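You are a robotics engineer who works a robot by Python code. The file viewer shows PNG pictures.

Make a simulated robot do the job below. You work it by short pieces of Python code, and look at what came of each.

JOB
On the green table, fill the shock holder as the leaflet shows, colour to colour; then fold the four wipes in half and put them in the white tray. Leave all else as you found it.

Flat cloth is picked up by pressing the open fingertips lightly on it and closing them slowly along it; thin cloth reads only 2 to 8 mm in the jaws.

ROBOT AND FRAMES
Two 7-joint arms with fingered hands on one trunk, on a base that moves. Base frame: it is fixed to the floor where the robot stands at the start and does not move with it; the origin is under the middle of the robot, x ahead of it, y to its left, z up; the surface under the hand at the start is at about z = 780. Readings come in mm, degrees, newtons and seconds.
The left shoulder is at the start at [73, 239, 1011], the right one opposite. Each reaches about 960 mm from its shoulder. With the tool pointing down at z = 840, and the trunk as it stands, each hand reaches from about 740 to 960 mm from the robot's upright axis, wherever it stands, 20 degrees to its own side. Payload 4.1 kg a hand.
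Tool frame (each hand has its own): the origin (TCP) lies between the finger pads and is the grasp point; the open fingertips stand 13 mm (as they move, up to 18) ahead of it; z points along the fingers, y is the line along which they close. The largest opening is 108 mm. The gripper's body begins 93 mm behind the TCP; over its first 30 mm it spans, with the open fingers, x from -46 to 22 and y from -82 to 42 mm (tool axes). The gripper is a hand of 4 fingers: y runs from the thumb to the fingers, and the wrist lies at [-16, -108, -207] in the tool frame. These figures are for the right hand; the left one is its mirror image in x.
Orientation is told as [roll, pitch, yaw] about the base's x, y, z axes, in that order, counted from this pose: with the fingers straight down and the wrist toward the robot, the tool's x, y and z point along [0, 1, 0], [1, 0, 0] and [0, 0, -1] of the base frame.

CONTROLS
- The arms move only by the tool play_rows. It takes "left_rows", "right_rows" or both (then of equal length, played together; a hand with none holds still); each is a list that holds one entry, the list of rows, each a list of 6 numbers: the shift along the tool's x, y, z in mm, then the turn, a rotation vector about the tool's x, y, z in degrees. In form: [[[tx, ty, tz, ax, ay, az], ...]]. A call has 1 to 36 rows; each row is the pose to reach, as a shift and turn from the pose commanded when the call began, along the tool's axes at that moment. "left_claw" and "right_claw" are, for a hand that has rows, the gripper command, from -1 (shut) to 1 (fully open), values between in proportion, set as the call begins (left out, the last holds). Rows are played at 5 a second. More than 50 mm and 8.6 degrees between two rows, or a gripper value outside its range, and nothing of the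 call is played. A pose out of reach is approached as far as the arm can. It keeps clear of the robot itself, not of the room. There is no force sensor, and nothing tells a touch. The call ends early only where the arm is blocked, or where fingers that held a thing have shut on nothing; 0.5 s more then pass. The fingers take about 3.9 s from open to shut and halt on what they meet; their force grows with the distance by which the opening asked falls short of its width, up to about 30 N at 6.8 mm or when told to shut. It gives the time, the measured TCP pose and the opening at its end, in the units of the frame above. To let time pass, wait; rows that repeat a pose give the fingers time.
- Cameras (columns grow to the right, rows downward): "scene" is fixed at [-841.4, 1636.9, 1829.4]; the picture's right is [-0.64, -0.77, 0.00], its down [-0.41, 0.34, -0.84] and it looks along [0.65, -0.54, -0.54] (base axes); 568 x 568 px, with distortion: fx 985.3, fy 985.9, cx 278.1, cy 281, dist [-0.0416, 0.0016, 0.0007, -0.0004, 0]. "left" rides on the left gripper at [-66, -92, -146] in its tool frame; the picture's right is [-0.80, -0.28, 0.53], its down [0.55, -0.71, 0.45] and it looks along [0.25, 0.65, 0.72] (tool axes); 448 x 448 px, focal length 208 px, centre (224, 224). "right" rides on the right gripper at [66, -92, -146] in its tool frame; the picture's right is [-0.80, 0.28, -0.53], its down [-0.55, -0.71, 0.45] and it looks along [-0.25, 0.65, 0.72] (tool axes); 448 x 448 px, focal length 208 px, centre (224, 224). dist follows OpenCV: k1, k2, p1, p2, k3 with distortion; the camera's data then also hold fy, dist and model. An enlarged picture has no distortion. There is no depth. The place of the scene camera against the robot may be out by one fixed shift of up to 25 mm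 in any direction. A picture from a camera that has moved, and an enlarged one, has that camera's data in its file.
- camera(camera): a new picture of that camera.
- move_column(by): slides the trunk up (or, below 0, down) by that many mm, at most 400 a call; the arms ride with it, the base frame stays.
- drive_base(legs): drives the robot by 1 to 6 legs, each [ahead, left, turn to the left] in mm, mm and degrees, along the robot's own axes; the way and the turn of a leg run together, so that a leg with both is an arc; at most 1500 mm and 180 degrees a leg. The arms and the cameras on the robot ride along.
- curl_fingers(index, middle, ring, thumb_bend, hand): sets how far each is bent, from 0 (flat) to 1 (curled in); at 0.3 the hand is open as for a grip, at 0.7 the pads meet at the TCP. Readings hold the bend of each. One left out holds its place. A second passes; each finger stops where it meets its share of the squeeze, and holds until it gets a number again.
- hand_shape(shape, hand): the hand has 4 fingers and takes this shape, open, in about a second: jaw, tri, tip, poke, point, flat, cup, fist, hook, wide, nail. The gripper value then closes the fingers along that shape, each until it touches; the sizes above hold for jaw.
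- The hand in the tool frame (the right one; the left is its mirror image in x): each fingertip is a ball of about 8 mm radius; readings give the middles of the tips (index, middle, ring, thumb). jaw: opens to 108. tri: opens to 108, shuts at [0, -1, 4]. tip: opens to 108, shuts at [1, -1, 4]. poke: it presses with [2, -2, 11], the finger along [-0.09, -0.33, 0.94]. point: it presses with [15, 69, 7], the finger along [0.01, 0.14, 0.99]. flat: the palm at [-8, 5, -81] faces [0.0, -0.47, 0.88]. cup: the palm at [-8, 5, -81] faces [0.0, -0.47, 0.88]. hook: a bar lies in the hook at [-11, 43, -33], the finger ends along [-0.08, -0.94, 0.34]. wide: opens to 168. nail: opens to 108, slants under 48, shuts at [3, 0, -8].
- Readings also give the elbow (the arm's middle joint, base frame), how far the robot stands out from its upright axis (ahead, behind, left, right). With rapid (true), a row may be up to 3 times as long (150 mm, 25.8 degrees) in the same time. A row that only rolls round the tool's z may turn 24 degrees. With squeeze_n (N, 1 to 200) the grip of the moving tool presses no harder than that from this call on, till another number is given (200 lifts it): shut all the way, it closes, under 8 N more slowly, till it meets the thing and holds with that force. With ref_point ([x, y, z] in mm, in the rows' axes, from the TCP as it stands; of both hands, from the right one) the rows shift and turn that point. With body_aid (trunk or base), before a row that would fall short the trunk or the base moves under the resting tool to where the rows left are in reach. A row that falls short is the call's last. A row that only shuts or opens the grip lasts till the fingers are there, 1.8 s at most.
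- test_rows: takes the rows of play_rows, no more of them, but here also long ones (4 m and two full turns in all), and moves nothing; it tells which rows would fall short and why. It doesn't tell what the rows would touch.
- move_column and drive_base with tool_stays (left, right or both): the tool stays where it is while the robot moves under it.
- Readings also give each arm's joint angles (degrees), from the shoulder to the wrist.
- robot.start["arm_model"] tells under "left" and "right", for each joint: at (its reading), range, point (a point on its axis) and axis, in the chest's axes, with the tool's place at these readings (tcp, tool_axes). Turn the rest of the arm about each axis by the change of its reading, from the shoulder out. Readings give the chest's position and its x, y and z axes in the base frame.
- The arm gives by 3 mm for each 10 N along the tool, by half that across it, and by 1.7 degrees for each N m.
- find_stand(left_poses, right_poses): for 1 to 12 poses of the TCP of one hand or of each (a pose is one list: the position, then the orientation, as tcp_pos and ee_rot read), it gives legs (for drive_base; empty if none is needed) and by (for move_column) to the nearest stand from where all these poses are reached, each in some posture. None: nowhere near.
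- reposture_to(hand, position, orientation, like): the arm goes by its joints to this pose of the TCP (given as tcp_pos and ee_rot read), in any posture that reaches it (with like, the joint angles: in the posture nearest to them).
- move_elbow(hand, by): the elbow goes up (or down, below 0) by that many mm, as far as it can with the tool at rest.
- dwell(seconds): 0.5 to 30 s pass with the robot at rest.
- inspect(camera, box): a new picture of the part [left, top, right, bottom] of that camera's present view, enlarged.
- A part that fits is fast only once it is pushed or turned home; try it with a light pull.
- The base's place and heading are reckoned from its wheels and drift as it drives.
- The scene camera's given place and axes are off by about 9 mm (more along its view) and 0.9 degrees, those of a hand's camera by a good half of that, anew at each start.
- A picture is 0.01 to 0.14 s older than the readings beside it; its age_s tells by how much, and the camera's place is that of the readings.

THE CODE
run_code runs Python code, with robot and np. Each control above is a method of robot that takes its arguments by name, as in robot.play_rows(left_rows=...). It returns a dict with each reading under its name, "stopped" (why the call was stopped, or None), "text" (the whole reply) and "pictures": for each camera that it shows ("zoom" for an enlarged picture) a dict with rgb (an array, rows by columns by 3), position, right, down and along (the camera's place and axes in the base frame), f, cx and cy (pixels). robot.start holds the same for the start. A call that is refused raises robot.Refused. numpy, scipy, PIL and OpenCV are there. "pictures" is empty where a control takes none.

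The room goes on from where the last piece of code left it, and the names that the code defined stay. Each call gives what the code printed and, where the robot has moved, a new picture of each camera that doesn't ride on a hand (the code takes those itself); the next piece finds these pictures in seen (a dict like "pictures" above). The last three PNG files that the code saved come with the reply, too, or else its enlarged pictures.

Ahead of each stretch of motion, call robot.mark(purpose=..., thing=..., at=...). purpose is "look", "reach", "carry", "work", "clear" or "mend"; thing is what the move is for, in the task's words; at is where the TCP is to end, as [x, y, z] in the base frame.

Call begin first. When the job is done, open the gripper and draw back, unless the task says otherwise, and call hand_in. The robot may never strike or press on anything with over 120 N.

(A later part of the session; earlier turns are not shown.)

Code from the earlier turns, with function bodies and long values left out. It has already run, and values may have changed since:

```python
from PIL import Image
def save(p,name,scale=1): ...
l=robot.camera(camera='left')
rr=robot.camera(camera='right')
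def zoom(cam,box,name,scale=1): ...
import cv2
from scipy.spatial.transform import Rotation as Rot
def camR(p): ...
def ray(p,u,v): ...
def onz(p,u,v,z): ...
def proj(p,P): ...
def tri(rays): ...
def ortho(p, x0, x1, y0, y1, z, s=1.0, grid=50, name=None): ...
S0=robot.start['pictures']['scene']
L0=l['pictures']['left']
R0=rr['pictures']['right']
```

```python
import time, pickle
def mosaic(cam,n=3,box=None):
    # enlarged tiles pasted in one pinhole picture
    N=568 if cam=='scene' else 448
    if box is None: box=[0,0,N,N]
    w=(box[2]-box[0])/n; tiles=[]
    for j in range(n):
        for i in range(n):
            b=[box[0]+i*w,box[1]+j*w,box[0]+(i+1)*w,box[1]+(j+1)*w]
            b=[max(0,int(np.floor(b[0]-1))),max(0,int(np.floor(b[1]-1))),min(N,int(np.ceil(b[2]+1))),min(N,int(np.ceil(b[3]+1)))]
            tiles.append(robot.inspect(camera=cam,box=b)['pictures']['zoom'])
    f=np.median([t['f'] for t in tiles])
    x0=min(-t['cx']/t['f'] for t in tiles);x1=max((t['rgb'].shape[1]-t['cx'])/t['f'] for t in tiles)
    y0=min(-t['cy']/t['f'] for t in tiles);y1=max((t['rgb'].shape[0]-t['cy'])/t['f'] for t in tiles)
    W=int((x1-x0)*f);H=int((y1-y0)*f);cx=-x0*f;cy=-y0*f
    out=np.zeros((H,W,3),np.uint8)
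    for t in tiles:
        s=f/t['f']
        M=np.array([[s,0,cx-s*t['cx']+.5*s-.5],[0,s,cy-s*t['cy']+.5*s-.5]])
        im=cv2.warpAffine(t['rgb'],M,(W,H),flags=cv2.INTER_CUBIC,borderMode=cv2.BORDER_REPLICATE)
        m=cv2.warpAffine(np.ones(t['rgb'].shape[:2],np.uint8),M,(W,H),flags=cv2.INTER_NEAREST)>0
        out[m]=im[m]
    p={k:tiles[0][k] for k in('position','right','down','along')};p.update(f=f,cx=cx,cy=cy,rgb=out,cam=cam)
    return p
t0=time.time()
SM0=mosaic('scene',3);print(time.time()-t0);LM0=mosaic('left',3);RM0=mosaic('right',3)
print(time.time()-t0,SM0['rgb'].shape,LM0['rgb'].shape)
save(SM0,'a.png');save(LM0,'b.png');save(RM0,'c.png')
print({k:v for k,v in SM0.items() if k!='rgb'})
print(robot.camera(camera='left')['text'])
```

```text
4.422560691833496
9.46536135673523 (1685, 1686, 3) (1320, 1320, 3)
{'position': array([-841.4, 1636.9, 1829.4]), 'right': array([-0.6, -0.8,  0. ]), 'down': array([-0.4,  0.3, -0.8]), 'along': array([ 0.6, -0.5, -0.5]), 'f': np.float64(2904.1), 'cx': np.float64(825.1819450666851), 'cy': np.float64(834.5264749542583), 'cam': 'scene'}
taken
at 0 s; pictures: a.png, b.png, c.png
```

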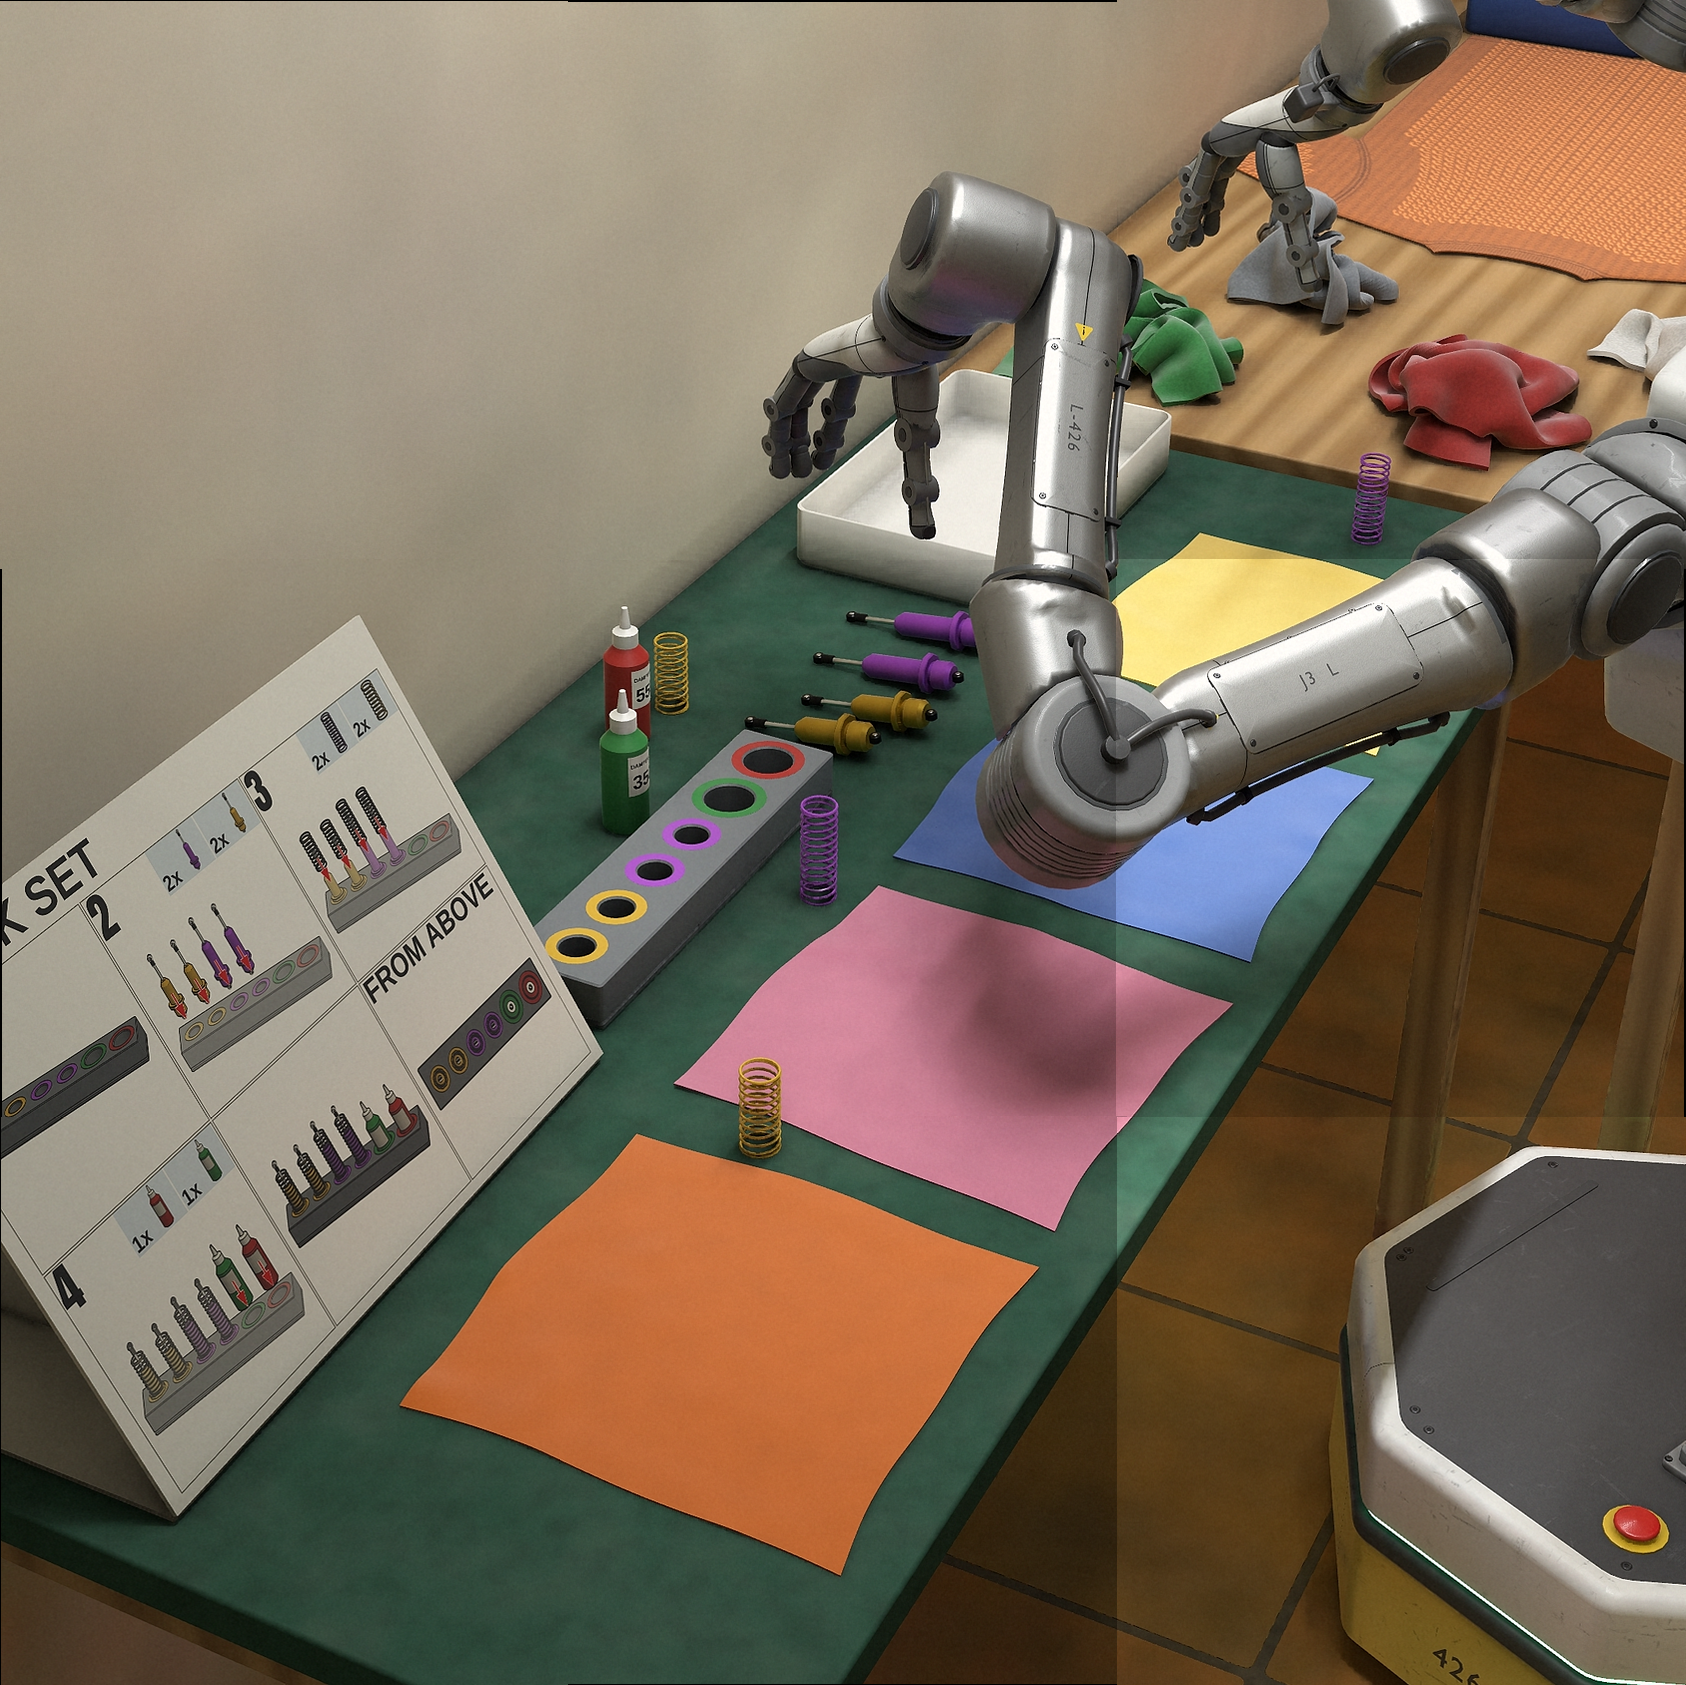

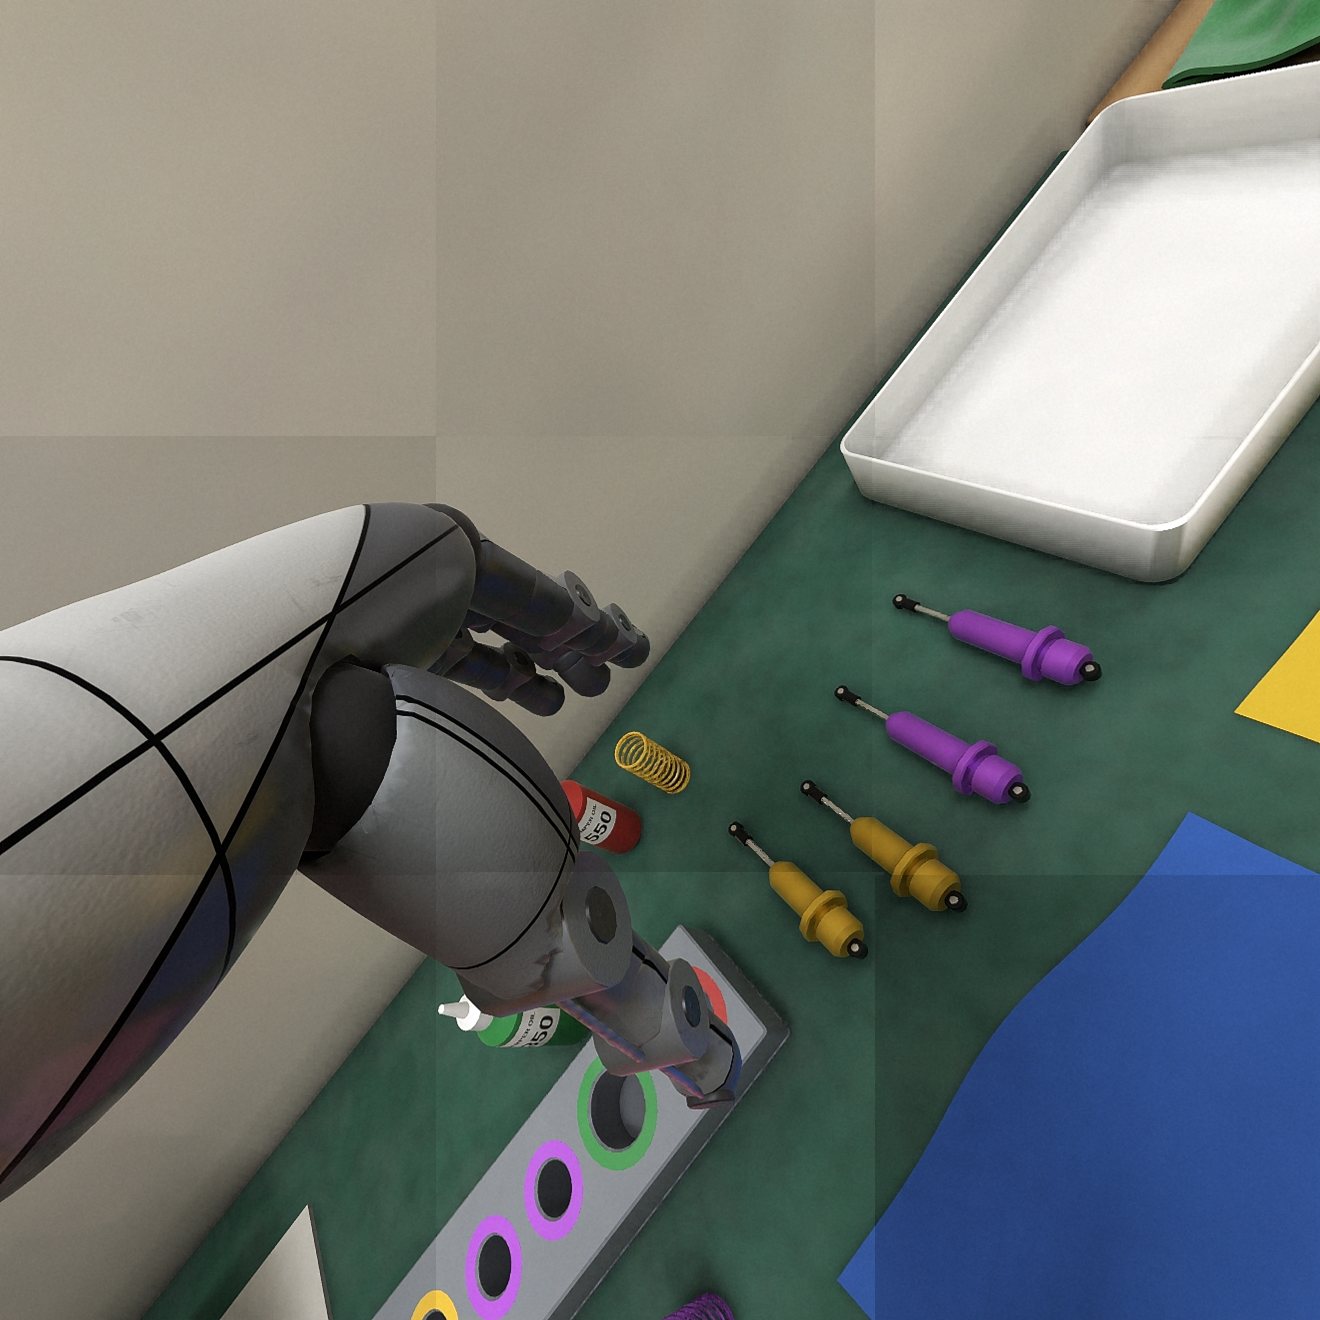

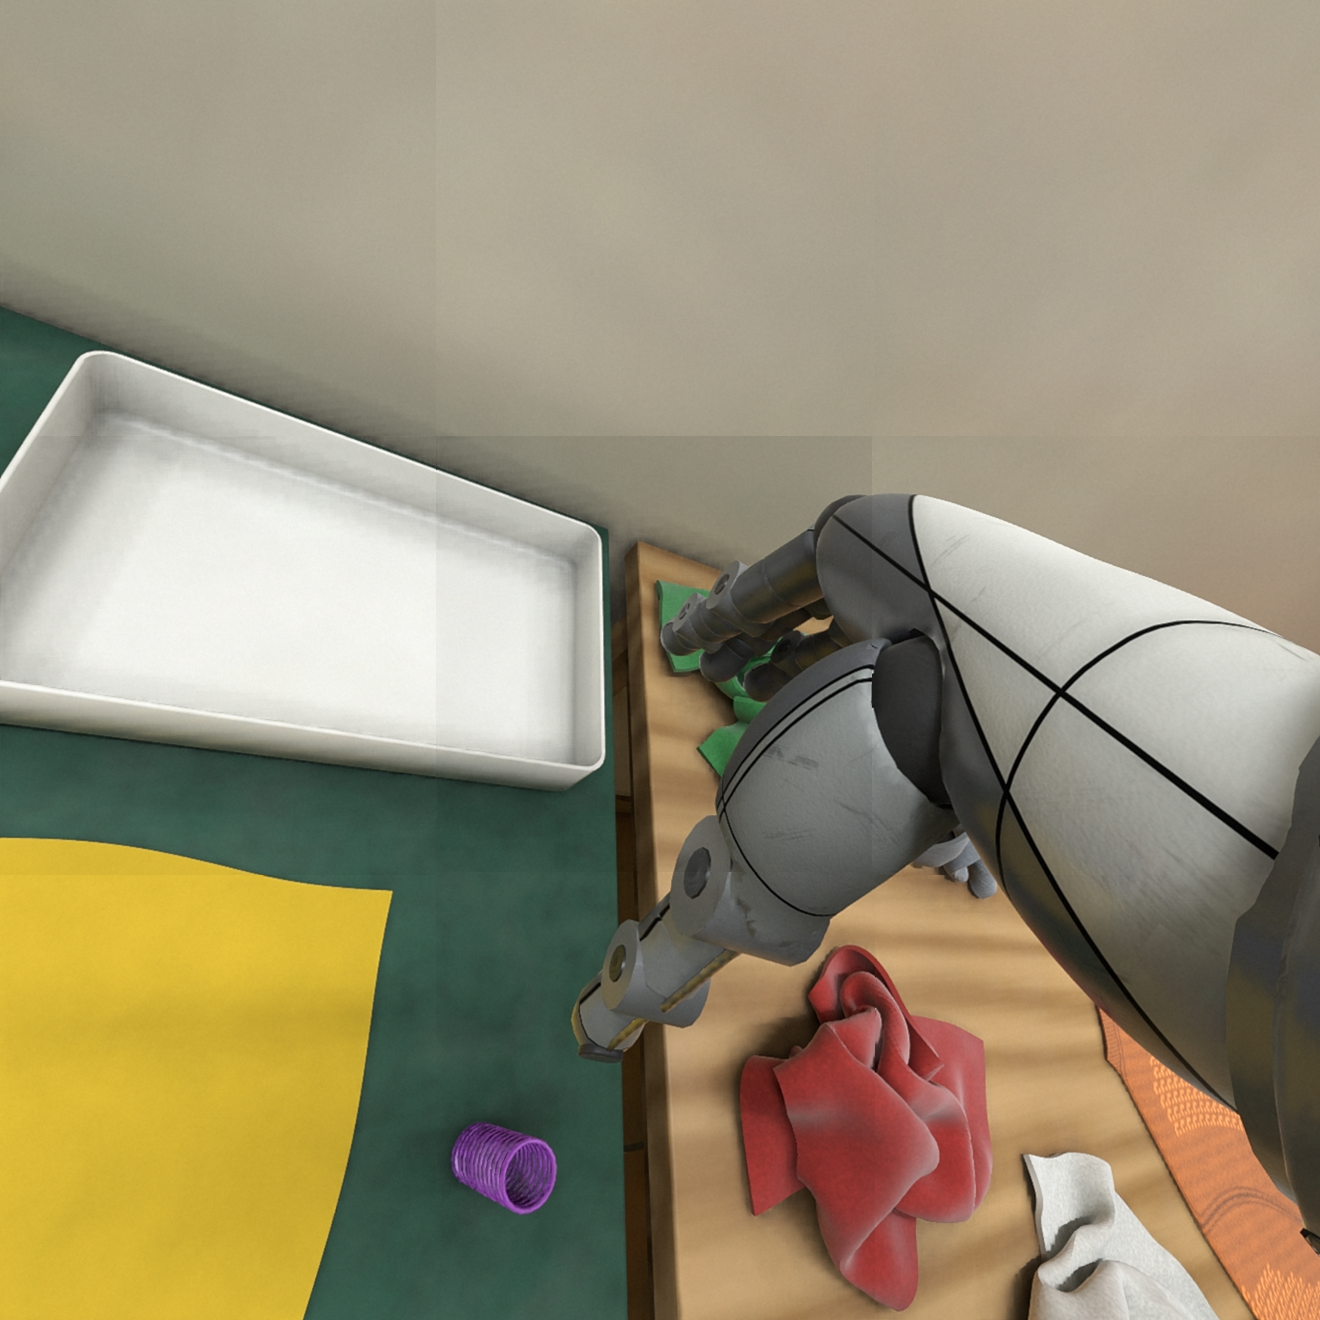

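```python
from scipy.optimize import least_squares
PICS={'S0':SM0,'L0':LM0,'R0':RM0}
for k in PICS: PICS[k]['stand']=0
OBS=[]
def add(pic,d,s=1.5):
    for k,v in d.items(): OBS.append((pic,k,v[0],v[1],s))
add('S0',dict(Y1r=(750,720),Y1b=(876,734),Y2r=(806,698),Y2b=(932,713),P1r=(819,657),P1b=(958,675),P2r=(852,616),hG=(730,798),hPA=(692,834),hPB=(655,870),
  bluFL=(893,856),yelFR=(1199,533),gtip=(622,690),ys1t=(670,638),ys1b=(673,707),ps2t=(1375,459),ps2b=(1368,538),leafTR=(359,616),holFR=(749,729)))
add('L0',dict(Y1r=(735,829),Y1b=(855,947),Y2r=(807,787),Y2b=(954,900),P1r=(841,692),P1b=(1018,792),P2r=(899,600),hG=(617,1110),hPA=(554,1189),hPB=(494,1267),
  bluFL=(837,1280),gtip=(440,1009),ys1t=(633,749),ys1b=(675,778),leafTR=(308,1205),holFR=(681,926)))
add('R0',dict(yelFR=(392,891),ps2t=(523,1175),ps2b=(481,1155)))
def corr(p,d):
    # d: shift (3) and turn (3, deg) in the camera's own axes
    R=camR(p); U,_,Vt=np.linalg.svd(R); R=U@Vt
    q=dict(p); q['position']=np.array(p['position'])+R.T@d[:3]
    R2=Rot.from_rotvec(np.radians(d[3:6])).as_matrix().T@R
    q['right'],q['down'],q['along']=R2; return q
names=sorted({o[1] for o in OBS})
X0=np.array([tri([ray(PICS[o[0]],o[2],o[3]) for o in OBS if o[1]==n])[0] for n in names])
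def res(x):
    C={'scene':x[:6],'left':x[6:12],'right':x[12:18]};zt=x[18];X=dict(zip(names,x[19:].reshape(-1,3)))
    P={k:corr(p,C[p['cam']]) for k,p in PICS.items()};r=[]
    for pic,n,u,v,s in OBS: r+=list((proj(P[pic],X[n])[0]-[u,v])/s)
    r+=list(x[:6]/[15,15,15,.6,.6,.6])+list(x[6:12]/[3,3,3,.35,.35,.35])+list(x[12:18]/[3,3,3,.35,.35,.35])
    for n in('bluFL','yelFR'): r.append((X[n][2]-zt-1)/.7)
    for n in('ys1b','ps2b'): r.append((X[n][2]-zt-1)/1.)
    r+=[(X['hG'][2]-X['hPA'][2])/.3,(X['hPB'][2]-X['hPA'][2])/.3,(zt-780)/5]
    return np.array(r)
s=least_squares(res,np.r_[np.zeros(18),780,X0.ravel()])
print(s.cost,s.x[:19])
CAL={'scene':s.x[:6],'left':s.x[6:12],'right':s.x[12:18]}
X=dict(zip(names,s.x[19:].reshape(-1,3)))
SC=corr(SM0,CAL['scene']);LC=corr(LM0,CAL['left']);RC=corr(RM0,CAL['right'])
zt=s.x[18]
e1=onz(SC,848,1684,zt);e2=onz(SC,1470,725,zt);d=e1-e2;print('edge angle',np.degrees(np.arctan2(-d[0],d[1])),e1,e2)
w1=onz(SC,460,778,zt);w2=onz(SC,795,500,zt);d=w1-w2;print('back angle',np.degrees(np.arctan2(-d[0],d[1])),w1,w2)
for n in names: print(n,X[n])
```

```text
3809.8053319814335 [-147.3  237.6  120.9    5.8    4.5   -3.4    3.7    7.6  -11.    -7.1   -5.3    5.7    7.7   -7.     5.3    0.7    0.7   -0.3  792.9]
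edge angle 23.550821675919497 [-198.1 1142.1  792.9] [225.7 169.8 792.9]
back angle 27.554348141822484 [517.  803.5 792.9] [785.3 289.3 792.9]
P1b [433.1 449.8 810.6]
P1r [527.7 496.6 800.5]
P2r [552.6 440.6 807.9]
Y1b [405.3 556.4 805.4]
Y1r [489.9 596.1 795.4]
Y2b [405.7 501.5 806. ]
Y2r [490.6 543.  796.2]
bluFL [289.2 643.1 792.9]
gtip [442.8 759.2 886.2]
hG [376.1 716.3 823.9]
hPA [351.3 770.8 824.4]
hPB [325.6 823.1 825. ]
holFR [447.1 639.4 818.3]
leafTR [421.4 925.5 929.1]
ps2b [485.4 -45.9 796.3]
ps2t [483.6 -36.8 868.1]
yelFR [570.5  54.7 794. ]
ys1b [539.7 622.2 794. ]
ys1t [551.2 618.3 838.1]
at 0 s; pictures: none, as the robot has not moved
```

```python
for n in names:
    Xn,e=tri([ray(PICS[o[0]],o[2],o[3]) for o in OBS if o[1]==n]);print(n,Xn,np.round(e,1))
OBS=[o for o in OBS if o[1]!='leafTR']
names=sorted({o[1] for o in OBS})
X0=np.array([tri([ray(PICS[o[0]],o[2],o[3]) for o in OBS if o[1]==n])[0] for n in names])
s=least_squares(res,np.r_[np.zeros(18),780,X0.ravel()],loss='soft_l1')
print(s.cost,np.round(s.x[:19],2).tolist())
CAL={'scene':s.x[:6],'left':s.x[6:12],'right':s.x[12:18]}
X=dict(zip(names,s.x[19:].reshape(-1,3)))
SC=corr(SM0,CAL['scene']);LC=corr(LM0,CAL['left']);RC=corr(RM0,CAL['right'])
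zt=s.x[18]
e1=onz(SC,848,1684,zt);e2=onz(SC,1470,725,zt);d=e1-e2;print('edge angle',np.degrees(np.arctan2(-d[0],d[1])),e1,e2)
w1=onz(SC,460,778,zt);w2=onz(SC,795,500,zt);d=w1-w2;print('back angle',np.degrees(np.arctan2(-d[0],d[1])),w1,w2)
for n in names: print(n,X[n])
print(res(s.x))
```

```text
P1b [471.  399.9 820.7] [7.3 7.3]
P1r [574.3 441.7 803.1] [8.7 8.7]
P2r [606.1 383.3 804.2] [8.3 8.3]
Y1b [445.7 498.2 819.2] [8.1 8.1]
Y1r [535.1 536.8 801.9] [9.8 9.8]
Y2b [444.3 448.7 819.2] [7.3 7.3]
Y2r [534.1 486.7 802.8] [9.2 9.2]
bluFL [344.8 570.1 800. ] [8.4 8.4]
gtip [487.4 681.3 897.5] [9.9 9.9]
hG [427.6 639.2 829.3] [9.9 9.9]
hPA [409.2 684.9 828.7] [10.1 10.1]
hPB [390.8 728.5 828.4] [10.3 10.3]
holFR [489.4 575.1 830.1] [8.8 8.8]
leafTR [484.  816.5 938.8] [84.2 84.2]
ps2b [471.  -36.6 790.9] [2.9 2.9]
ps2t [469.3 -30.3 862.1] [1.6 1.6]
yelFR [557.3  64.  792.9] [5. 5.]
ys1b [590.2 563.6 796.9] [9.9 9.9]
ys1t [592.6 562.2 849.2] [11.2 11.2]
6.919780788286591 [4.62, 21.63, -4.03, 0.12, 0.19, -1.11, 0.83, -0.81, 2.99, 0.17, -0.05, -0.11, -0.01, 0.1, -2.38, -0.07, -0.05, 0.06, 781.9]
edge angle 23.37237396969594 [-172.6 1039.1  781.9] [221.  128.4 781.9]
back angle 23.486105137955164 [601.4 735.7 781.9] [800.1 278.5 781.9]
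P1b [473.9 393.  801.5]
P1r [577.8 437.  786.2]
P2r [612.  376.6 786.3]
Y1b [445.5 495.4 802.5]
Y1r [535.6 534.5 786.3]
Y2b [445.1 444.1 801.4]
Y2r [535.7 483.2 786.2]
bluFL [340.7 569.2 783.3]
gtip [485.3 681.7 884.5]
hG [424.9 639.2 814.3]
hPA [405.7 685.4 814.3]
hPB [386.7 729.4 814.2]
holFR [488.9 574.  815.2]
ps2b [466.8 -41.6 782.6]
ps2t [466.  -35.7 852.8]
yelFR [554.1  60.9 782.9]
ys1b [590.4 561.7 782.6]
ys1t [592.8 560.7 835.3]
[ 0.2  0.1 -0.1 -0.1  0.2  0.1 -0.2 -0.  -0.2 -0.1  0.5  0.1 -0.2 -0.1  0.2  0.5  0.1  0.1  0.1 -0.2  0.1  1.   0.5  0.1 -0.4 -0.4  0.7  0.9 -0.1 -0.6 -0.6
  0.1 -0.  -0.5 -0.8 -0.5 -0.2 -0.1  0.1  0.  -0.2 -0.1  0.1  0.   0.2  0.1 -0.2 -0.1  0.2  0.1 -0.1 -0.2 -0.1 -0.  -0.2  0.   0.  -0.2  0.3  0.3 -0.8 -0.5
  0.1  0.3  0.6  0.3 -0.1 -0.3  0.1  0.2 -0.1  0.1  0.3  1.4 -0.3  0.2  0.3 -1.9  0.3 -0.3  1.   0.5 -0.2 -0.3 -0.   0.  -0.8 -0.2 -0.1  0.2  0.6 -0.  -0.3
 -0.3  0.1 -0.1  0.4]
at 0 s; pictures: none, as the robot has not moved
```

```python
TH=23.4;RT=Rot.from_euler('z',TH,degrees=True).as_matrix()  # table->base
def T(P): return np.array(P,float)@RT
def B(P): return np.array(P,float)@RT.T
def toT(p):
    q=dict(p)
    for k in('position','right','down','along'): q[k]=T(p[k])
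    return q
ST=toT(SC);LT=toT(LC);RTT=toT(RC)
for n in names: print(n,T(X[n]))
for n,(u,v,z) in dict(hR=(768,760,814.3),hYA=(617,908,814.3),hYB=(576,947,814.3),ps1b=(819,897,783),ys2b=(760,1149,783),leafR=(603,1052,zt),leafL=(178,1518,zt),edge=(848,1684,zt),wall=(460,778,zt),
   trayFL=(800,560,zt),holNR=(833,753,814.3),holNL=(601,990,814.3),gb=(626,823,zt),tableL=(0,1495,zt),tableR=(1400,485,zt)).items(): print(n,onz(ST,u,v,z))
print('leg',onz(ST,1400,1230,0))
print('P2b',onz(LT,1090,669,802),'red b',onz(LT,622,832,zt))
ortho(ST,180,900,-350,1150,zt,1.0,100,'a.png')
ortho(LT,550,850,20,520,794,2.5,50,'b.png')
p=zoom('left',[240,220,360,340],'c.png',2)
```

```text
P1b [591.  172.4 801.5]
P1r [703.8 171.6 786.2]
P2r [711.2 102.6 786.3]
Y1b [605.6 277.7 802.5]
Y1r [703.8 277.8 786.3]
Y2b [584.9 230.8 801.4]
Y2r [683.6 230.7 786.2]
bluFL [538.7 387.1 783.3]
gtip [716.1 433.  884.5]
hG [643.8 417.8 814.3]
hPA [644.6 467.9 814.3]
hPB [644.5 515.8 814.2]
holFR [676.6 332.6 815.2]
ps2b [ 411.9 -223.6  782.6]
ps2t [ 413.5 -217.8  852.8]
yelFR [ 532.7 -164.2  782.9]
ys1b [764.9 281.  782.6]
ys1t [766.7 279.2 835.3]
hR [645.3 362.1 814.3]
hYA [643.5 565.  814.3]
hYB [643.8 613.6 814.3]
ps1b [560.4 451.9 783. ]
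ys2b [471.9 698.7 783. ]
leafR [598.  660.3 781.9]
leafL [ 585.9 1081.6  781.9]
edge [ 254.3 1022.1  781.9]
wall [844.1 436.3 781.9]
trayFL [791.8  31.5 781.9]
holNR [611.2 332.8 814.3]
holNL [607.5 645.1 814.3]
gb [715.3 432.2 781.9]
tableL [ 671.4 1109.7  781.9]
tableR [ 419.2 -331.9  781.9]
leg [ 327.  -357.2    0. ]
P2b [598.1 103.1 802. ] red b [772.9 333.3 781.9]
at 0 s; pictures: a.png, b.png, c.png
```

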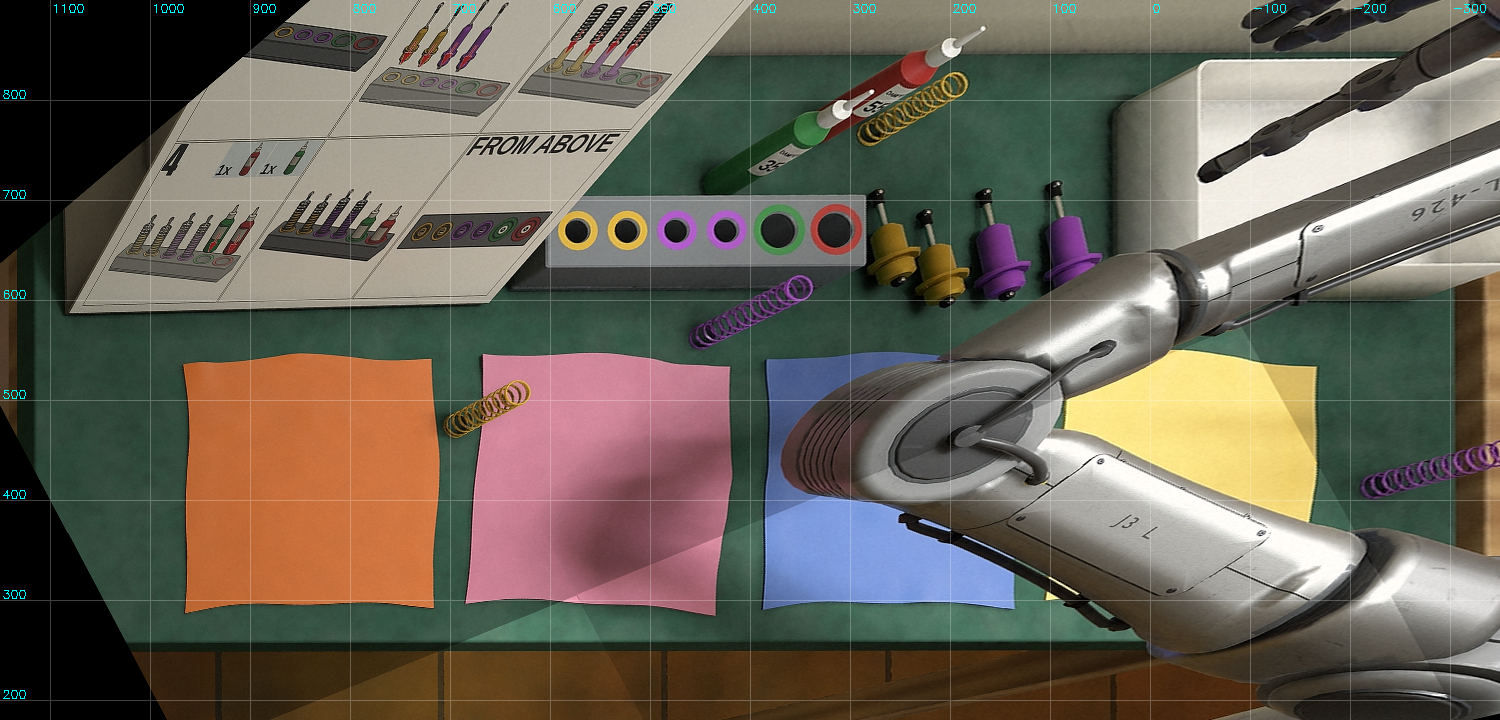

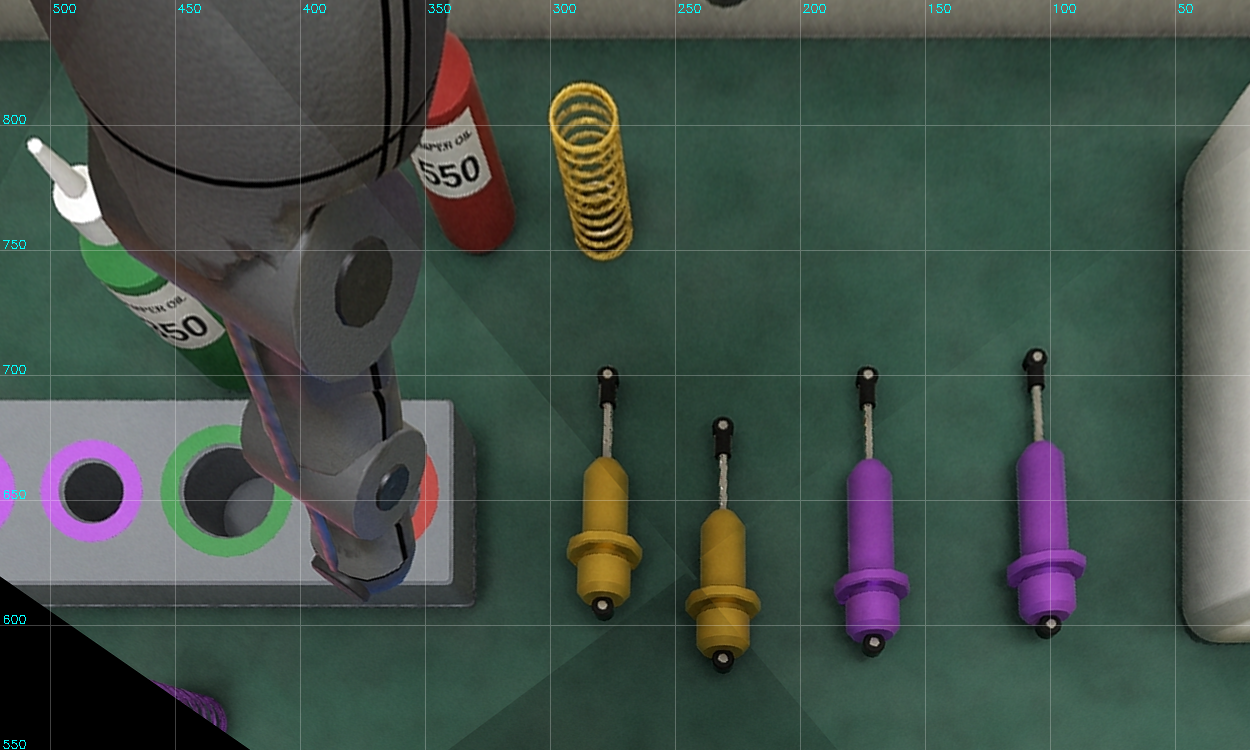

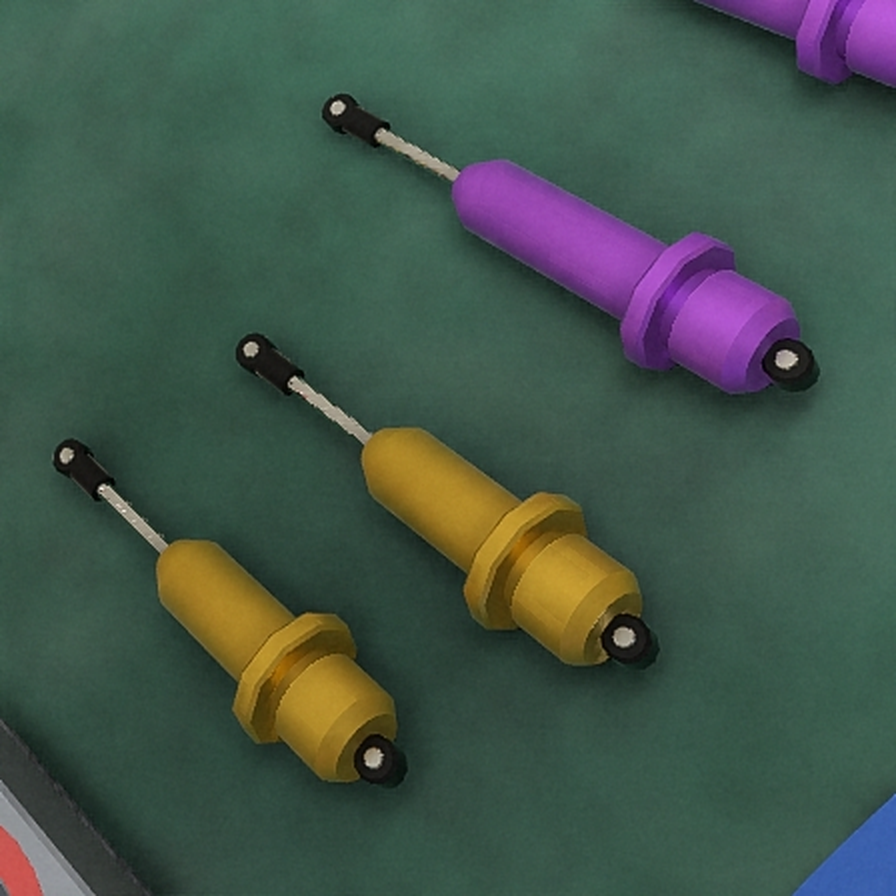

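```python
AM=robot.start['arm_model']
R0m=np.array([[0,1,0],[1,0,0],[0,0,-1.]]).T
def R_of(rpy): return Rot.from_euler('xyz',rpy,degrees=True).as_matrix()@R0m
def rpy_of(R): return Rot.from_matrix(R@R0m.T).as_euler('xyz',degrees=True)
def rv(v): return Rot.from_rotvec(np.radians(np.array(v,float))).as_matrix()
def rodr(a,t):
    K=np.array([[0,-a[2],a[1]],[a[2],0,-a[0]],[-a[1],a[0],0]]);return np.eye(3)+np.sin(t)*K+(1-np.cos(t))*K@K
MOD={}
for h in('left','right'):
    m=AM[h];A=np.array(m['axis']);A/=np.linalg.norm(A,axis=1)[:,None]
    U,_,Vt=np.linalg.svd(np.array(m['tool_axes']).T)
    MOD[h]=dict(q0=np.array(m['at']),P=np.array(m['point']),A=A,tcp=np.array(m['tcp']),R=U@Vt,lim=np.array(m['range']))
def fk(h,q):
    m=MOD[h];R=np.eye(3);t=np.zeros(3);P=[];A=[]
    for i in range(7):
        P.append(R@m['P'][i]+t);A.append(R@m['A'][i])
        Ri=rodr(m['A'][i],np.radians(q[i]-m['q0'][i]));t=t+R@(m['P'][i]-Ri@m['P'][i]);R=R@Ri
    return R@m['tcp']+t,R@m['R'],np.array(P),np.array(A)
def ik(h,p,R,q,it=60,null=0.15):
    m=MOD[h];q=np.array(q,float);mid=m['lim'].mean(1);half=(m['lim'][:,1]-m['lim'][:,0])/2
    for k in range(it):
        pp,RR,P,A=fk(h,q)
        e=np.r_[p-pp,250*Rot.from_matrix(R@RR.T).as_rotvec()]
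        J=np.vstack([np.cross(A,pp-P).T,250*A.T])
        Ji=J.T@np.linalg.inv(J@J.T+25*np.eye(6))
        g=-((q-mid)/half)**3*null*(k<it-8)
        dq=Ji@e+(np.eye(7)-Ji@J)@g
        dq*=min(1,.25/max(np.abs(dq).max(),1e-9))
        q=np.clip(q+np.degrees(dq),m['lim'][:,0]+1,m['lim'][:,1]-1)
    return q,np.linalg.norm(e)
def chestT(st): # st=(u,v,heading in table frame,chest z)
    return np.array([st[0],st[1],st[3]]),rv([0,0,st[2]])
def ikT(h,st,p,R,q,**k):
    c,Rc=chestT(st);return ik(h,Rc.T@(np.array(p)-c),Rc.T@R,q,**k)
def jointsT(h,st,q):
    c,Rc=chestT(st);pp,RR,P,A=fk(h,q);return P@Rc.T+c,A@Rc.T
def Rdown(yaw): return rv([0,0,yaw])@R0m
def interp(p0,R0,p1,R1,n):
    w=Rot.from_matrix(R1@R0.T).as_rotvec()
    return [(p0+(p1-p0)*t,Rot.from_rotvec(w*t).as_matrix()@R0) for t in np.linspace(0,1,n+1)[1:]]
def track(h,st,q,poses,n=6):
    c,Rc=chestT(st);pp,RR,_,_=fk(h,q);p0=Rc@pp+c;R0=Rc@RR;out=[]
    for p,R in poses:
        worst=0
        for pi,Ri in interp(p0,R0,np.array(p,float),R,n):
            q,e=ikT(h,st,pi,Ri,q,it=20);worst=max(worst,e)
        out.append((q.copy(),worst));p0=np.array(p,float);R0=R
    return out
tau=40
Rp=rv([0,tau,0])@Rdown(90); print(Rp.T)
Ri=rv([0,-99,0])@Rp; print(Ri.T)
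for st in [(0,0,-23.4,1011),(0,0,-23.4,1300),(0,150,0,1200),(0,150,0,1350),(0,0,0,1300),(30,-50,20,1300)]:
    q=MOD['left']['q0'];print('stand',st)
    ps=[((620,250,950),Rdown(30)),((645,278,794),Rp),((645,278,900),Rp),((644,614,900),Ri),((644,614,838),Ri),((644,468,900),Ri),((645,103,794),Rp)]
    for (q,e),(p,R) in zip(track('left',st,q,ps),ps):
        P,A=jointsT('left',st,q);print('  ',p,q.round(0),round(e,1),'elb',P[3].round(0),'wr',P[5].round(0),'fe',(P[5]+100*A[5]).round(0))
```

```text
[[-0.8  0.   0.6]
 [ 0.   1.  -0. ]
 [-0.6  0.  -0.8]]
[[-0.5  0.  -0.9]
 [ 0.   1.   0. ]
 [ 0.9  0.  -0.5]]
stand (0, 0, -23.4, 1011)
   (620, 250, 950) [ -5. 116.  12. 136.  77. -84. 105.] 0.0 elb [ 322.  491. 1185.] wr [ 518.  210. 1157.] fe [ 438.  194. 1099.]
   (645, 278, 794) [-65. 146.  40.  80. 124. -99. 115.] 97.0 elb [ 456.  327. 1192.] wr [ 761.  247. 1057.] fe [ 704.  166. 1045.]
   (645, 278, 900) [ -65.  146.   47.   79.  120. -114.  115.] 84.4 elb [ 455.  324. 1195.] wr [ 763.  213. 1091.] fe [ 701.  136. 1078.]
   (644, 614, 900) [ 107.  143. -135.  118.    9.  -54.  170.] 1.4 elb [ 130.  557. 1059.] wr [458. 506. 993.] fe [417. 492. 903.]
   (644, 614, 838) [ 119.  146. -146.  113.   -0.  -53.  171.] 39.1 elb [ 132.  556. 1009.] wr [462. 508. 952.] fe [425. 496. 860.]
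   (644, 468, 900) [ 122.  137. -146.  135.    7.  -81.  171.] 30.6 elb [ 187.  559. 1034.] wr [ 460.  360. 1007.] fe [419. 351. 916.]
   (645, 103, 794) [  96.   52. -111.   81.  123. -114.  138.] 27.3 elb [ 546.  210. 1116.] wr [766.  -5. 963.] fe [683. -59. 980.]
stand (0, 0, -23.4, 1300)
   (620, 250, 950) [  8.  77. -36. 131.  26. -89. 109.] 0.0 elb [ 354.  505. 1201.] wr [ 518.  210. 1157.] fe [ 437.  200. 1100.]
   (645, 278, 794) [  50.   49.  -82.   59.   81. -106.  121.] 0.0 elb [ 506.  288. 1155.] wr [766. 170. 963.] fe [693. 101. 957.]
   (645, 278, 900) [  66.   61.  -97.   77.   96. -106.  128.] 0.0 elb [ 526.  320. 1265.] wr [ 766.  170. 1069.] fe [ 688.  107. 1072.]
   (644, 614, 900) [-17.  25.  33.  90. -18. -39. 125.] 7.7 elb [145. 386. 969.] wr [458. 506. 993.] fe [471. 440. 918.]
   (644, 614, 838) [  5.   9.  63.  84.  -7. -29.  77.] 0.0 elb [237. 251. 930.] wr [458. 506. 931.] fe [520. 428. 920.]
   (644, 468, 900) [ 10.  -8.  57. 106. -24. -40.  82.] 0.0 elb [220. 133. 926.] wr [458. 360. 993.] fe [517. 281. 974.]
   (645, 103, 794) [  57.    5.   54.    9.  -63. -109.   97.] 0.0 elb [ 475.   54. 1112.] wr [766.  -5. 963.] fe [717. -84. 926.]
stand (0, 150, 0, 1200)
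   (620, 250, 950) [  76.   43.  -81.  119.   48. -100.  120.] 0.0 elb [ 435.  542. 1180.] wr [ 518.  210. 1157.] fe [ 433.  219. 1105.]
   (645, 278, 794) [  76.   -0.  -98.   20.   90. -114.  110.] 24.2 elb [ 433.  271. 1091.] wr [744. 174. 979.] fe [681.  99. 957.]
   (645, 278, 900) [  83.   -2.  -97.   13.   90. -114.  102.] 54.0 elb [ 438.  248. 1132.] wr [ 767.  168. 1071.] fe [ 712.   90. 1040.]
   (644, 614, 900) [  67.   75. -115.  114.    2.  -81. -151.] 693.0 elb [ 293.  707. 1209.] wr [458. 506. 993.] fe [388. 545. 933.]
   (644, 614, 838) [  55.   70. -106.  106.   -2.  -80. -151.] 0.0 elb [ 290.  703. 1148.] wr [458. 506. 931.] fe [388. 545. 871.]
   (644, 468, 900) [  73.   57. -116.  120.   14. -100. -146.] 0.0 elb [ 381.  629. 1185.] wr [458. 360. 993.] fe [387. 405. 939.]
   (645, 103, 794) [  82.   -8.  -84.   23.   91. -114. -171.] 335.8 elb [ 418.  212. 1119.] wr [ 708.   51. 1029.] fe [ 637.  -19. 1029.]
stand (0, 150, 0, 1350)
   (620, 250, 950) [  48.   31.  -70.  105.   20. -100.  106.] 0.0 elb [ 374.  518. 1146.] wr [ 518.  210. 1157.] fe [ 438.  195. 1099.]
   (645, 278, 794) [  67.   -7. -105.   12.   89. -104.  108.] 77.7 elb [ 395.  251. 1177.] wr [ 697.  178. 1030.] fe [ 635.  104. 1004.]
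   (645, 278, 900) [  73.   -5. -100.   12.   88. -113.  106.] 72.5 elb [ 414.  248. 1216.] wr [ 730.  174. 1102.] fe [ 672.   98. 1074.]
   (644, 614, 900) [ 149.  -22.  -95.    3.   72.  -77. -171.] 1205.8 elb [ 223.   51. 1536.] wr [ 358. -178. 1754.] fe [ 360. -221. 1664.]
   (644, 614, 838) [ 169.  -22.  -55.    3.  118. -114. -171.] 1298.5 elb [ 106.   42. 1580.] wr [ 225. -209. 1783.] fe [ 131. -235. 1759.]
   (644, 468, 900) [  94.  -22.  -91.    3.   80.  -58. -171.] 1170.3 elb [ 365.  121. 1312.] wr [ 672.  -33. 1300.] fe [ 608.  -95. 1256.]
   (645, 103, 794) [  72.   -8.  -94.   26.   91. -108. -167.] 632.2 elb [ 404.  229. 1212.] wr [ 672.   67. 1068.] fe [ 596.    2. 1068.]
stand (0, 0, 0, 1300)
   (620, 250, 950) [ 44.  52. -62. 116.  26. -93.  98.] 0.0 elb [ 323.  489. 1148.] wr [ 518.  210. 1157.] fe [ 442.  183. 1097.]
   (645, 278, 794) [  66.    6. -105.   15.   86. -103.   99.] 35.9 elb [ 422.  183. 1132.] wr [734. 168. 990.] fe [683.  90. 954.]
   (645, 278, 900) [  70.    6.  -87.   10.   69. -111.   93.] 29.7 elb [ 436.  171. 1168.] wr [ 766.  170. 1069.] fe [ 723.   90. 1026.]
   (644, 614, 900) [ 169.  -22.  -14.    3.  163. -114. -171.] 1504.0 elb [  96.  -99. 1548.] wr [ 184. -401. 1675.] fe [ 144. -355. 1754.]
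   (644, 614, 838) [ 169.    5.   -1.    3.  163. -114. -171.] 1610.0 elb [ 110.   33. 1673.] wr [ 202. -183. 1919.] fe [ 175. -101. 1970.]
   (644, 468, 900) [ 169.  -22.   -1.    3.  163. -114. -171.] 1551.3 elb [  96.  -94. 1555.] wr [ 171. -402. 1678.] fe [ 151. -349. 1761.]
   (645, 103, 794) [ 169.    5.   -4.    3.  163. -114. -171.] 1450.8 elb [ 110.   35. 1674.] wr [ 205. -177. 1922.] fe [ 174.  -97. 1972.]
stand (30, -50, 20, 1300)
   (620, 250, 950) [ 56.  36. -71. 105.  27. -86.  90.] 0.0 elb [ 274.  447. 1147.] wr [ 518.  210. 1157.] fe [ 449.  170. 1097.]
   (645, 278, 794) [  72.  -10. -114.   13.   89. -101.   94.] 76.2 elb [ 375.  157. 1147.] wr [ 696.  161. 1022.] fe [650.  82. 981.]
   (645, 278, 900) [  79.   -9. -110.   13.   88. -108.   91.] 72.9 elb [ 393.  157. 1189.] wr [ 725.  162. 1100.] fe [ 685.   83. 1055.]
   (644, 614, 900) [ 169.  -16.  -13.    3.  163. -114. -171.] 1472.7 elb [ 150.  -88. 1579.] wr [ 335. -326. 1736.] fe [ 279. -289. 1810.]
   (644, 614, 838) [ 169.   -6.    1.    3.  163. -114. -171.] 1568.3 elb [ 138.  -36. 1633.] wr [ 306. -251. 1835.] fe [ 262. -190. 1900.]
   (644, 468, 900) [ 169.  -22.   -3.    3.  163. -114. -171.] 1509.3 elb [ 152. -107. 1553.] wr [ 330. -369. 1676.] fe [ 291. -329. 1758.]
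   (645, 103, 794) [ 169.   -3.    5.    3.  163. -114. -171.] 1373.5 elb [ 133.  -17. 1648.] wr [ 295. -224. 1864.] fe [ 255. -155. 1925.]
at 0 s; pictures: none, as the robot has not moved
```

```python
def manifold(h,st,p,R,seeds):
    # best posture (largest margin) among the seeds
    best=None;m=MOD[h]
    for q in seeds:
        q,e=ikT(h,st,p,R,q,it=45,null=.3)
        if e<1:
            mg=np.minimum(q-m['lim'][:,0],m['lim'][:,1]-q); mg[3]=min(q[3]-20,m['lim'][3,1]-q[3])
            if best is None or mg.min()>best[0]: best=(mg.min(),q)
    return best
tau=39
Rp=rv([0,tau,0])@Rdown(90)
def Rins(psi,Rp=Rp,ang=99): return rv([0,0,psi])@rv([0,-ang,0])@Rp
tasks=dict(P2=((640,103,794),Rp),P2h=((630,103,880),Rp),Y1=((648,278,794),Rp),Y1h=((640,278,880),Rp),
  PA=((644,468,845),Rins(-60)),PB=((644,516,845),Rins(-30)),YB=((644,614,835),Rins(0)),
  ys1=((765,281,830),Rdown(0)),ys2=((472,699,830),Rdown(10)),sYB=((644,614,960),Rdown(10)))
seeds=[np.array([50,49,-82,59,81,-106,121.]),np.array([55,70,-106,106,-2,-80,150.]),np.array([30,50,-40,100,30,-70,60.]),np.array([10,30,30,90,-10,-40,100.])]
t0=time.time();outs=[]
for ub in(0,60):
  for hd in(-35,-23.4,-10,0):
    for vb in(-60,0,80,160):
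      for zc in(1150,1250,1330):
        st=(ub,vb,hd,zc);ms=[]
        for k,(p,R) in tasks.items():
            b=manifold('left',st,p,R,seeds[:1] if k[:2] in('P2','Y1') else seeds[1:])
            ms.append(-99 if b is None else b[0])
            if ms[-1]<0:break
        if min(ms)>=0: outs.append((min(ms),st,np.round(ms)))
print(time.time()-t0)
for o in sorted(outs,key=lambda o:-o[0])[:25]:print(o)
```

```text
12.474695920944214
(np.float64(15.17993943246232), (0, -60, -35, 1330), array([15., 15., 19., 17., 34., 32., 42., 59., 20., 40.]))
(np.float64(14.93734328301251), (60, -60, -23.4, 1330), array([15., 17., 17., 15., 40., 38., 40., 50., 17., 40.]))
(np.float64(14.750063482755053), (60, 160, -35, 1250), array([15., 16., 18., 16., 21., 22., 20., 29., 22., 17.]))
(np.float64(12.577734870388085), (60, 80, -23.4, 1250), array([13., 14., 15., 14., 27., 28., 27., 34., 28., 28.]))
(np.float64(11.910413928838082), (60, 160, -35, 1330), array([12., 16., 18., 19., 23., 30., 13., 40., 14., 23.]))
(np.float64(11.841496723585003), (60, 80, -35, 1250), array([18., 16., 18., 14., 12., 28., 20., 30., 25., 28.]))
(np.float64(11.30347709128624), (0, 80, -35, 1250), array([11., 12., 14., 12., 19., 32., 38., 40., 29., 36.]))
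(np.float64(10.56227707219199), (60, -60, -10, 1250), array([11., 12., 11., 11., 54., 44., 39., 45., 36., 48.]))
(np.float64(9.948537476950932), (60, 80, -23.4, 1150), array([13., 12., 13., 10., 20., 15., 24., 24., 24., 25.]))
(np.float64(9.685284019410929), (0, -60, -23.4, 1250), array([10., 11., 12., 10., 42., 48., 46., 50., 43., 46.]))
(np.float64(9.326180884309366), (60, 80, -23.4, 1330), array([ 9., 14., 15., 16., 32., 36., 22., 45., 12., 33.]))
(np.float64(8.879153529156277), (60, 0, -23.4, 1330), array([14., 16., 16., 15., 33., 40., 32., 47.,  9., 39.]))
(np.float64(8.779761137732535), (0, -60, -23.4, 1330), array([ 9., 11., 13., 13., 46., 46., 43., 61., 35., 44.]))
(np.float64(8.512682640769), (60, 0, -10, 1150), array([10.,  9., 11.,  9., 33., 26., 36., 34., 37., 39.]))
(np.float64(8.198678227831962), (60, 0, -10, 1250), array([ 8., 11., 11., 11., 45., 42., 32., 43., 14., 42.]))
(np.float64(8.13083060806369), (60, 160, -23.4, 1150), array([ 8.,  8., 14., 12., 13., 10., 20., 24., 11., 15.]))
(np.float64(8.068697973692991), (60, 160, -35, 1150), array([15., 13., 15., 11., 12.,  8., 16., 18., 13., 14.]))
(np.float64(7.543958312094546), (60, -60, -10, 1330), array([ 8., 12., 11., 12., 56., 51., 37., 56., 43., 52.]))
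(np.float64(7.202082435741737), (0, 80, -35, 1330), array([ 9., 13., 15., 15., 26., 32., 27., 50.,  7., 38.]))
(np.float64(7.137069509171148), (60, -60, -35, 1330), array([20., 19., 22., 19., 23., 25., 37., 46.,  7., 36.]))
(np.float64(7.112044512540564), (60, -60, -10, 1150), array([11., 10., 10.,  7., 42., 33., 44., 36., 39., 47.]))
(np.float64(7.064974783924157), (60, 80, -35, 1150), array([17., 14., 13.,  7., 21., 14., 22., 20., 24., 25.]))
(np.float64(6.7504354384152805), (60, 0, -23.4, 1150), array([15., 13., 11.,  7.,  9., 23., 32., 27., 30., 32.]))
(np.float64(6.387847547271363), (60, 160, -23.4, 1250), array([ 6., 10., 15., 15., 26., 27., 18., 35., 20., 23.]))
(np.float64(6.097906315006284), (60, -60, 0, 1150), array([ 6.,  6.,  8.,  7., 47., 37., 42., 43., 39., 52.]))
at 0 s; pictures: none, as the robot has not moved
```

```python
from scipy.interpolate import PchipInterpolator
LAST=dict(robot.start)
def upd(r):
    for k,v in r.items():
        if k not in('pictures',): LAST[k]=v
    return r
def meas(h): return T(LAST[h+'_tcp_pos']),RT.T@R_of(LAST[h+'_ee_rot'])
CMD={h:meas(h) for h in('left','right')}
def sync(h=None):
    for k in([h] if h else('left','right')): CMD[k]=meas(k)
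def torows(h,poses,base=None):
    p0,R0=base or CMD[h]
    return [[*map(float,R0.T@(np.array(p)-p0)),*map(float,np.degrees(Rot.from_matrix(R0.T@R).as_rotvec()))] for p,R in poses]
def test(h,poses,dz=0):
    r=robot.test_rows(**{h+'_rows':[torows(h,[(np.array(p)-[0,0,dz],R) for p,R in poses])]});return r['text']
for dz in(270,):
    ps=[((620,400,982),Rdown(-10)),((600,200,930),rv([0,15,0])@Rdown(50)),((640,172,860),Rp),((640,172,794),Rp),((620,172,900),Rp),((644,468,900),Rins(-60)),((644,468,845),Rins(-60)),((620,490,930),Rins(-60)),((640,103,880),Rp),((640,103,794),Rp),((640,103,900),Rp),((644,614,900),Rins(0)),((644,614,835),Rins(0))]
    print(test('left',ps,dz))
```

```text
left hand would fall short: row 6 (row 6: joint 7 at its end (1 is at the shoulder); short by 97.0 mm and 39.0 degrees; another posture of the arm reaches the last pose; with body_aid the robot looks for a place from which the rows are in reach)
left fingertips at the last pose, as now bent (base frame): [[330.0, 878.0, 572.0], [320.0, 875.0, 556.0], [309.0, 870.0, 542.0], [369.0, 762.0, 559.0]]
at 0 s; pictures: scene
```

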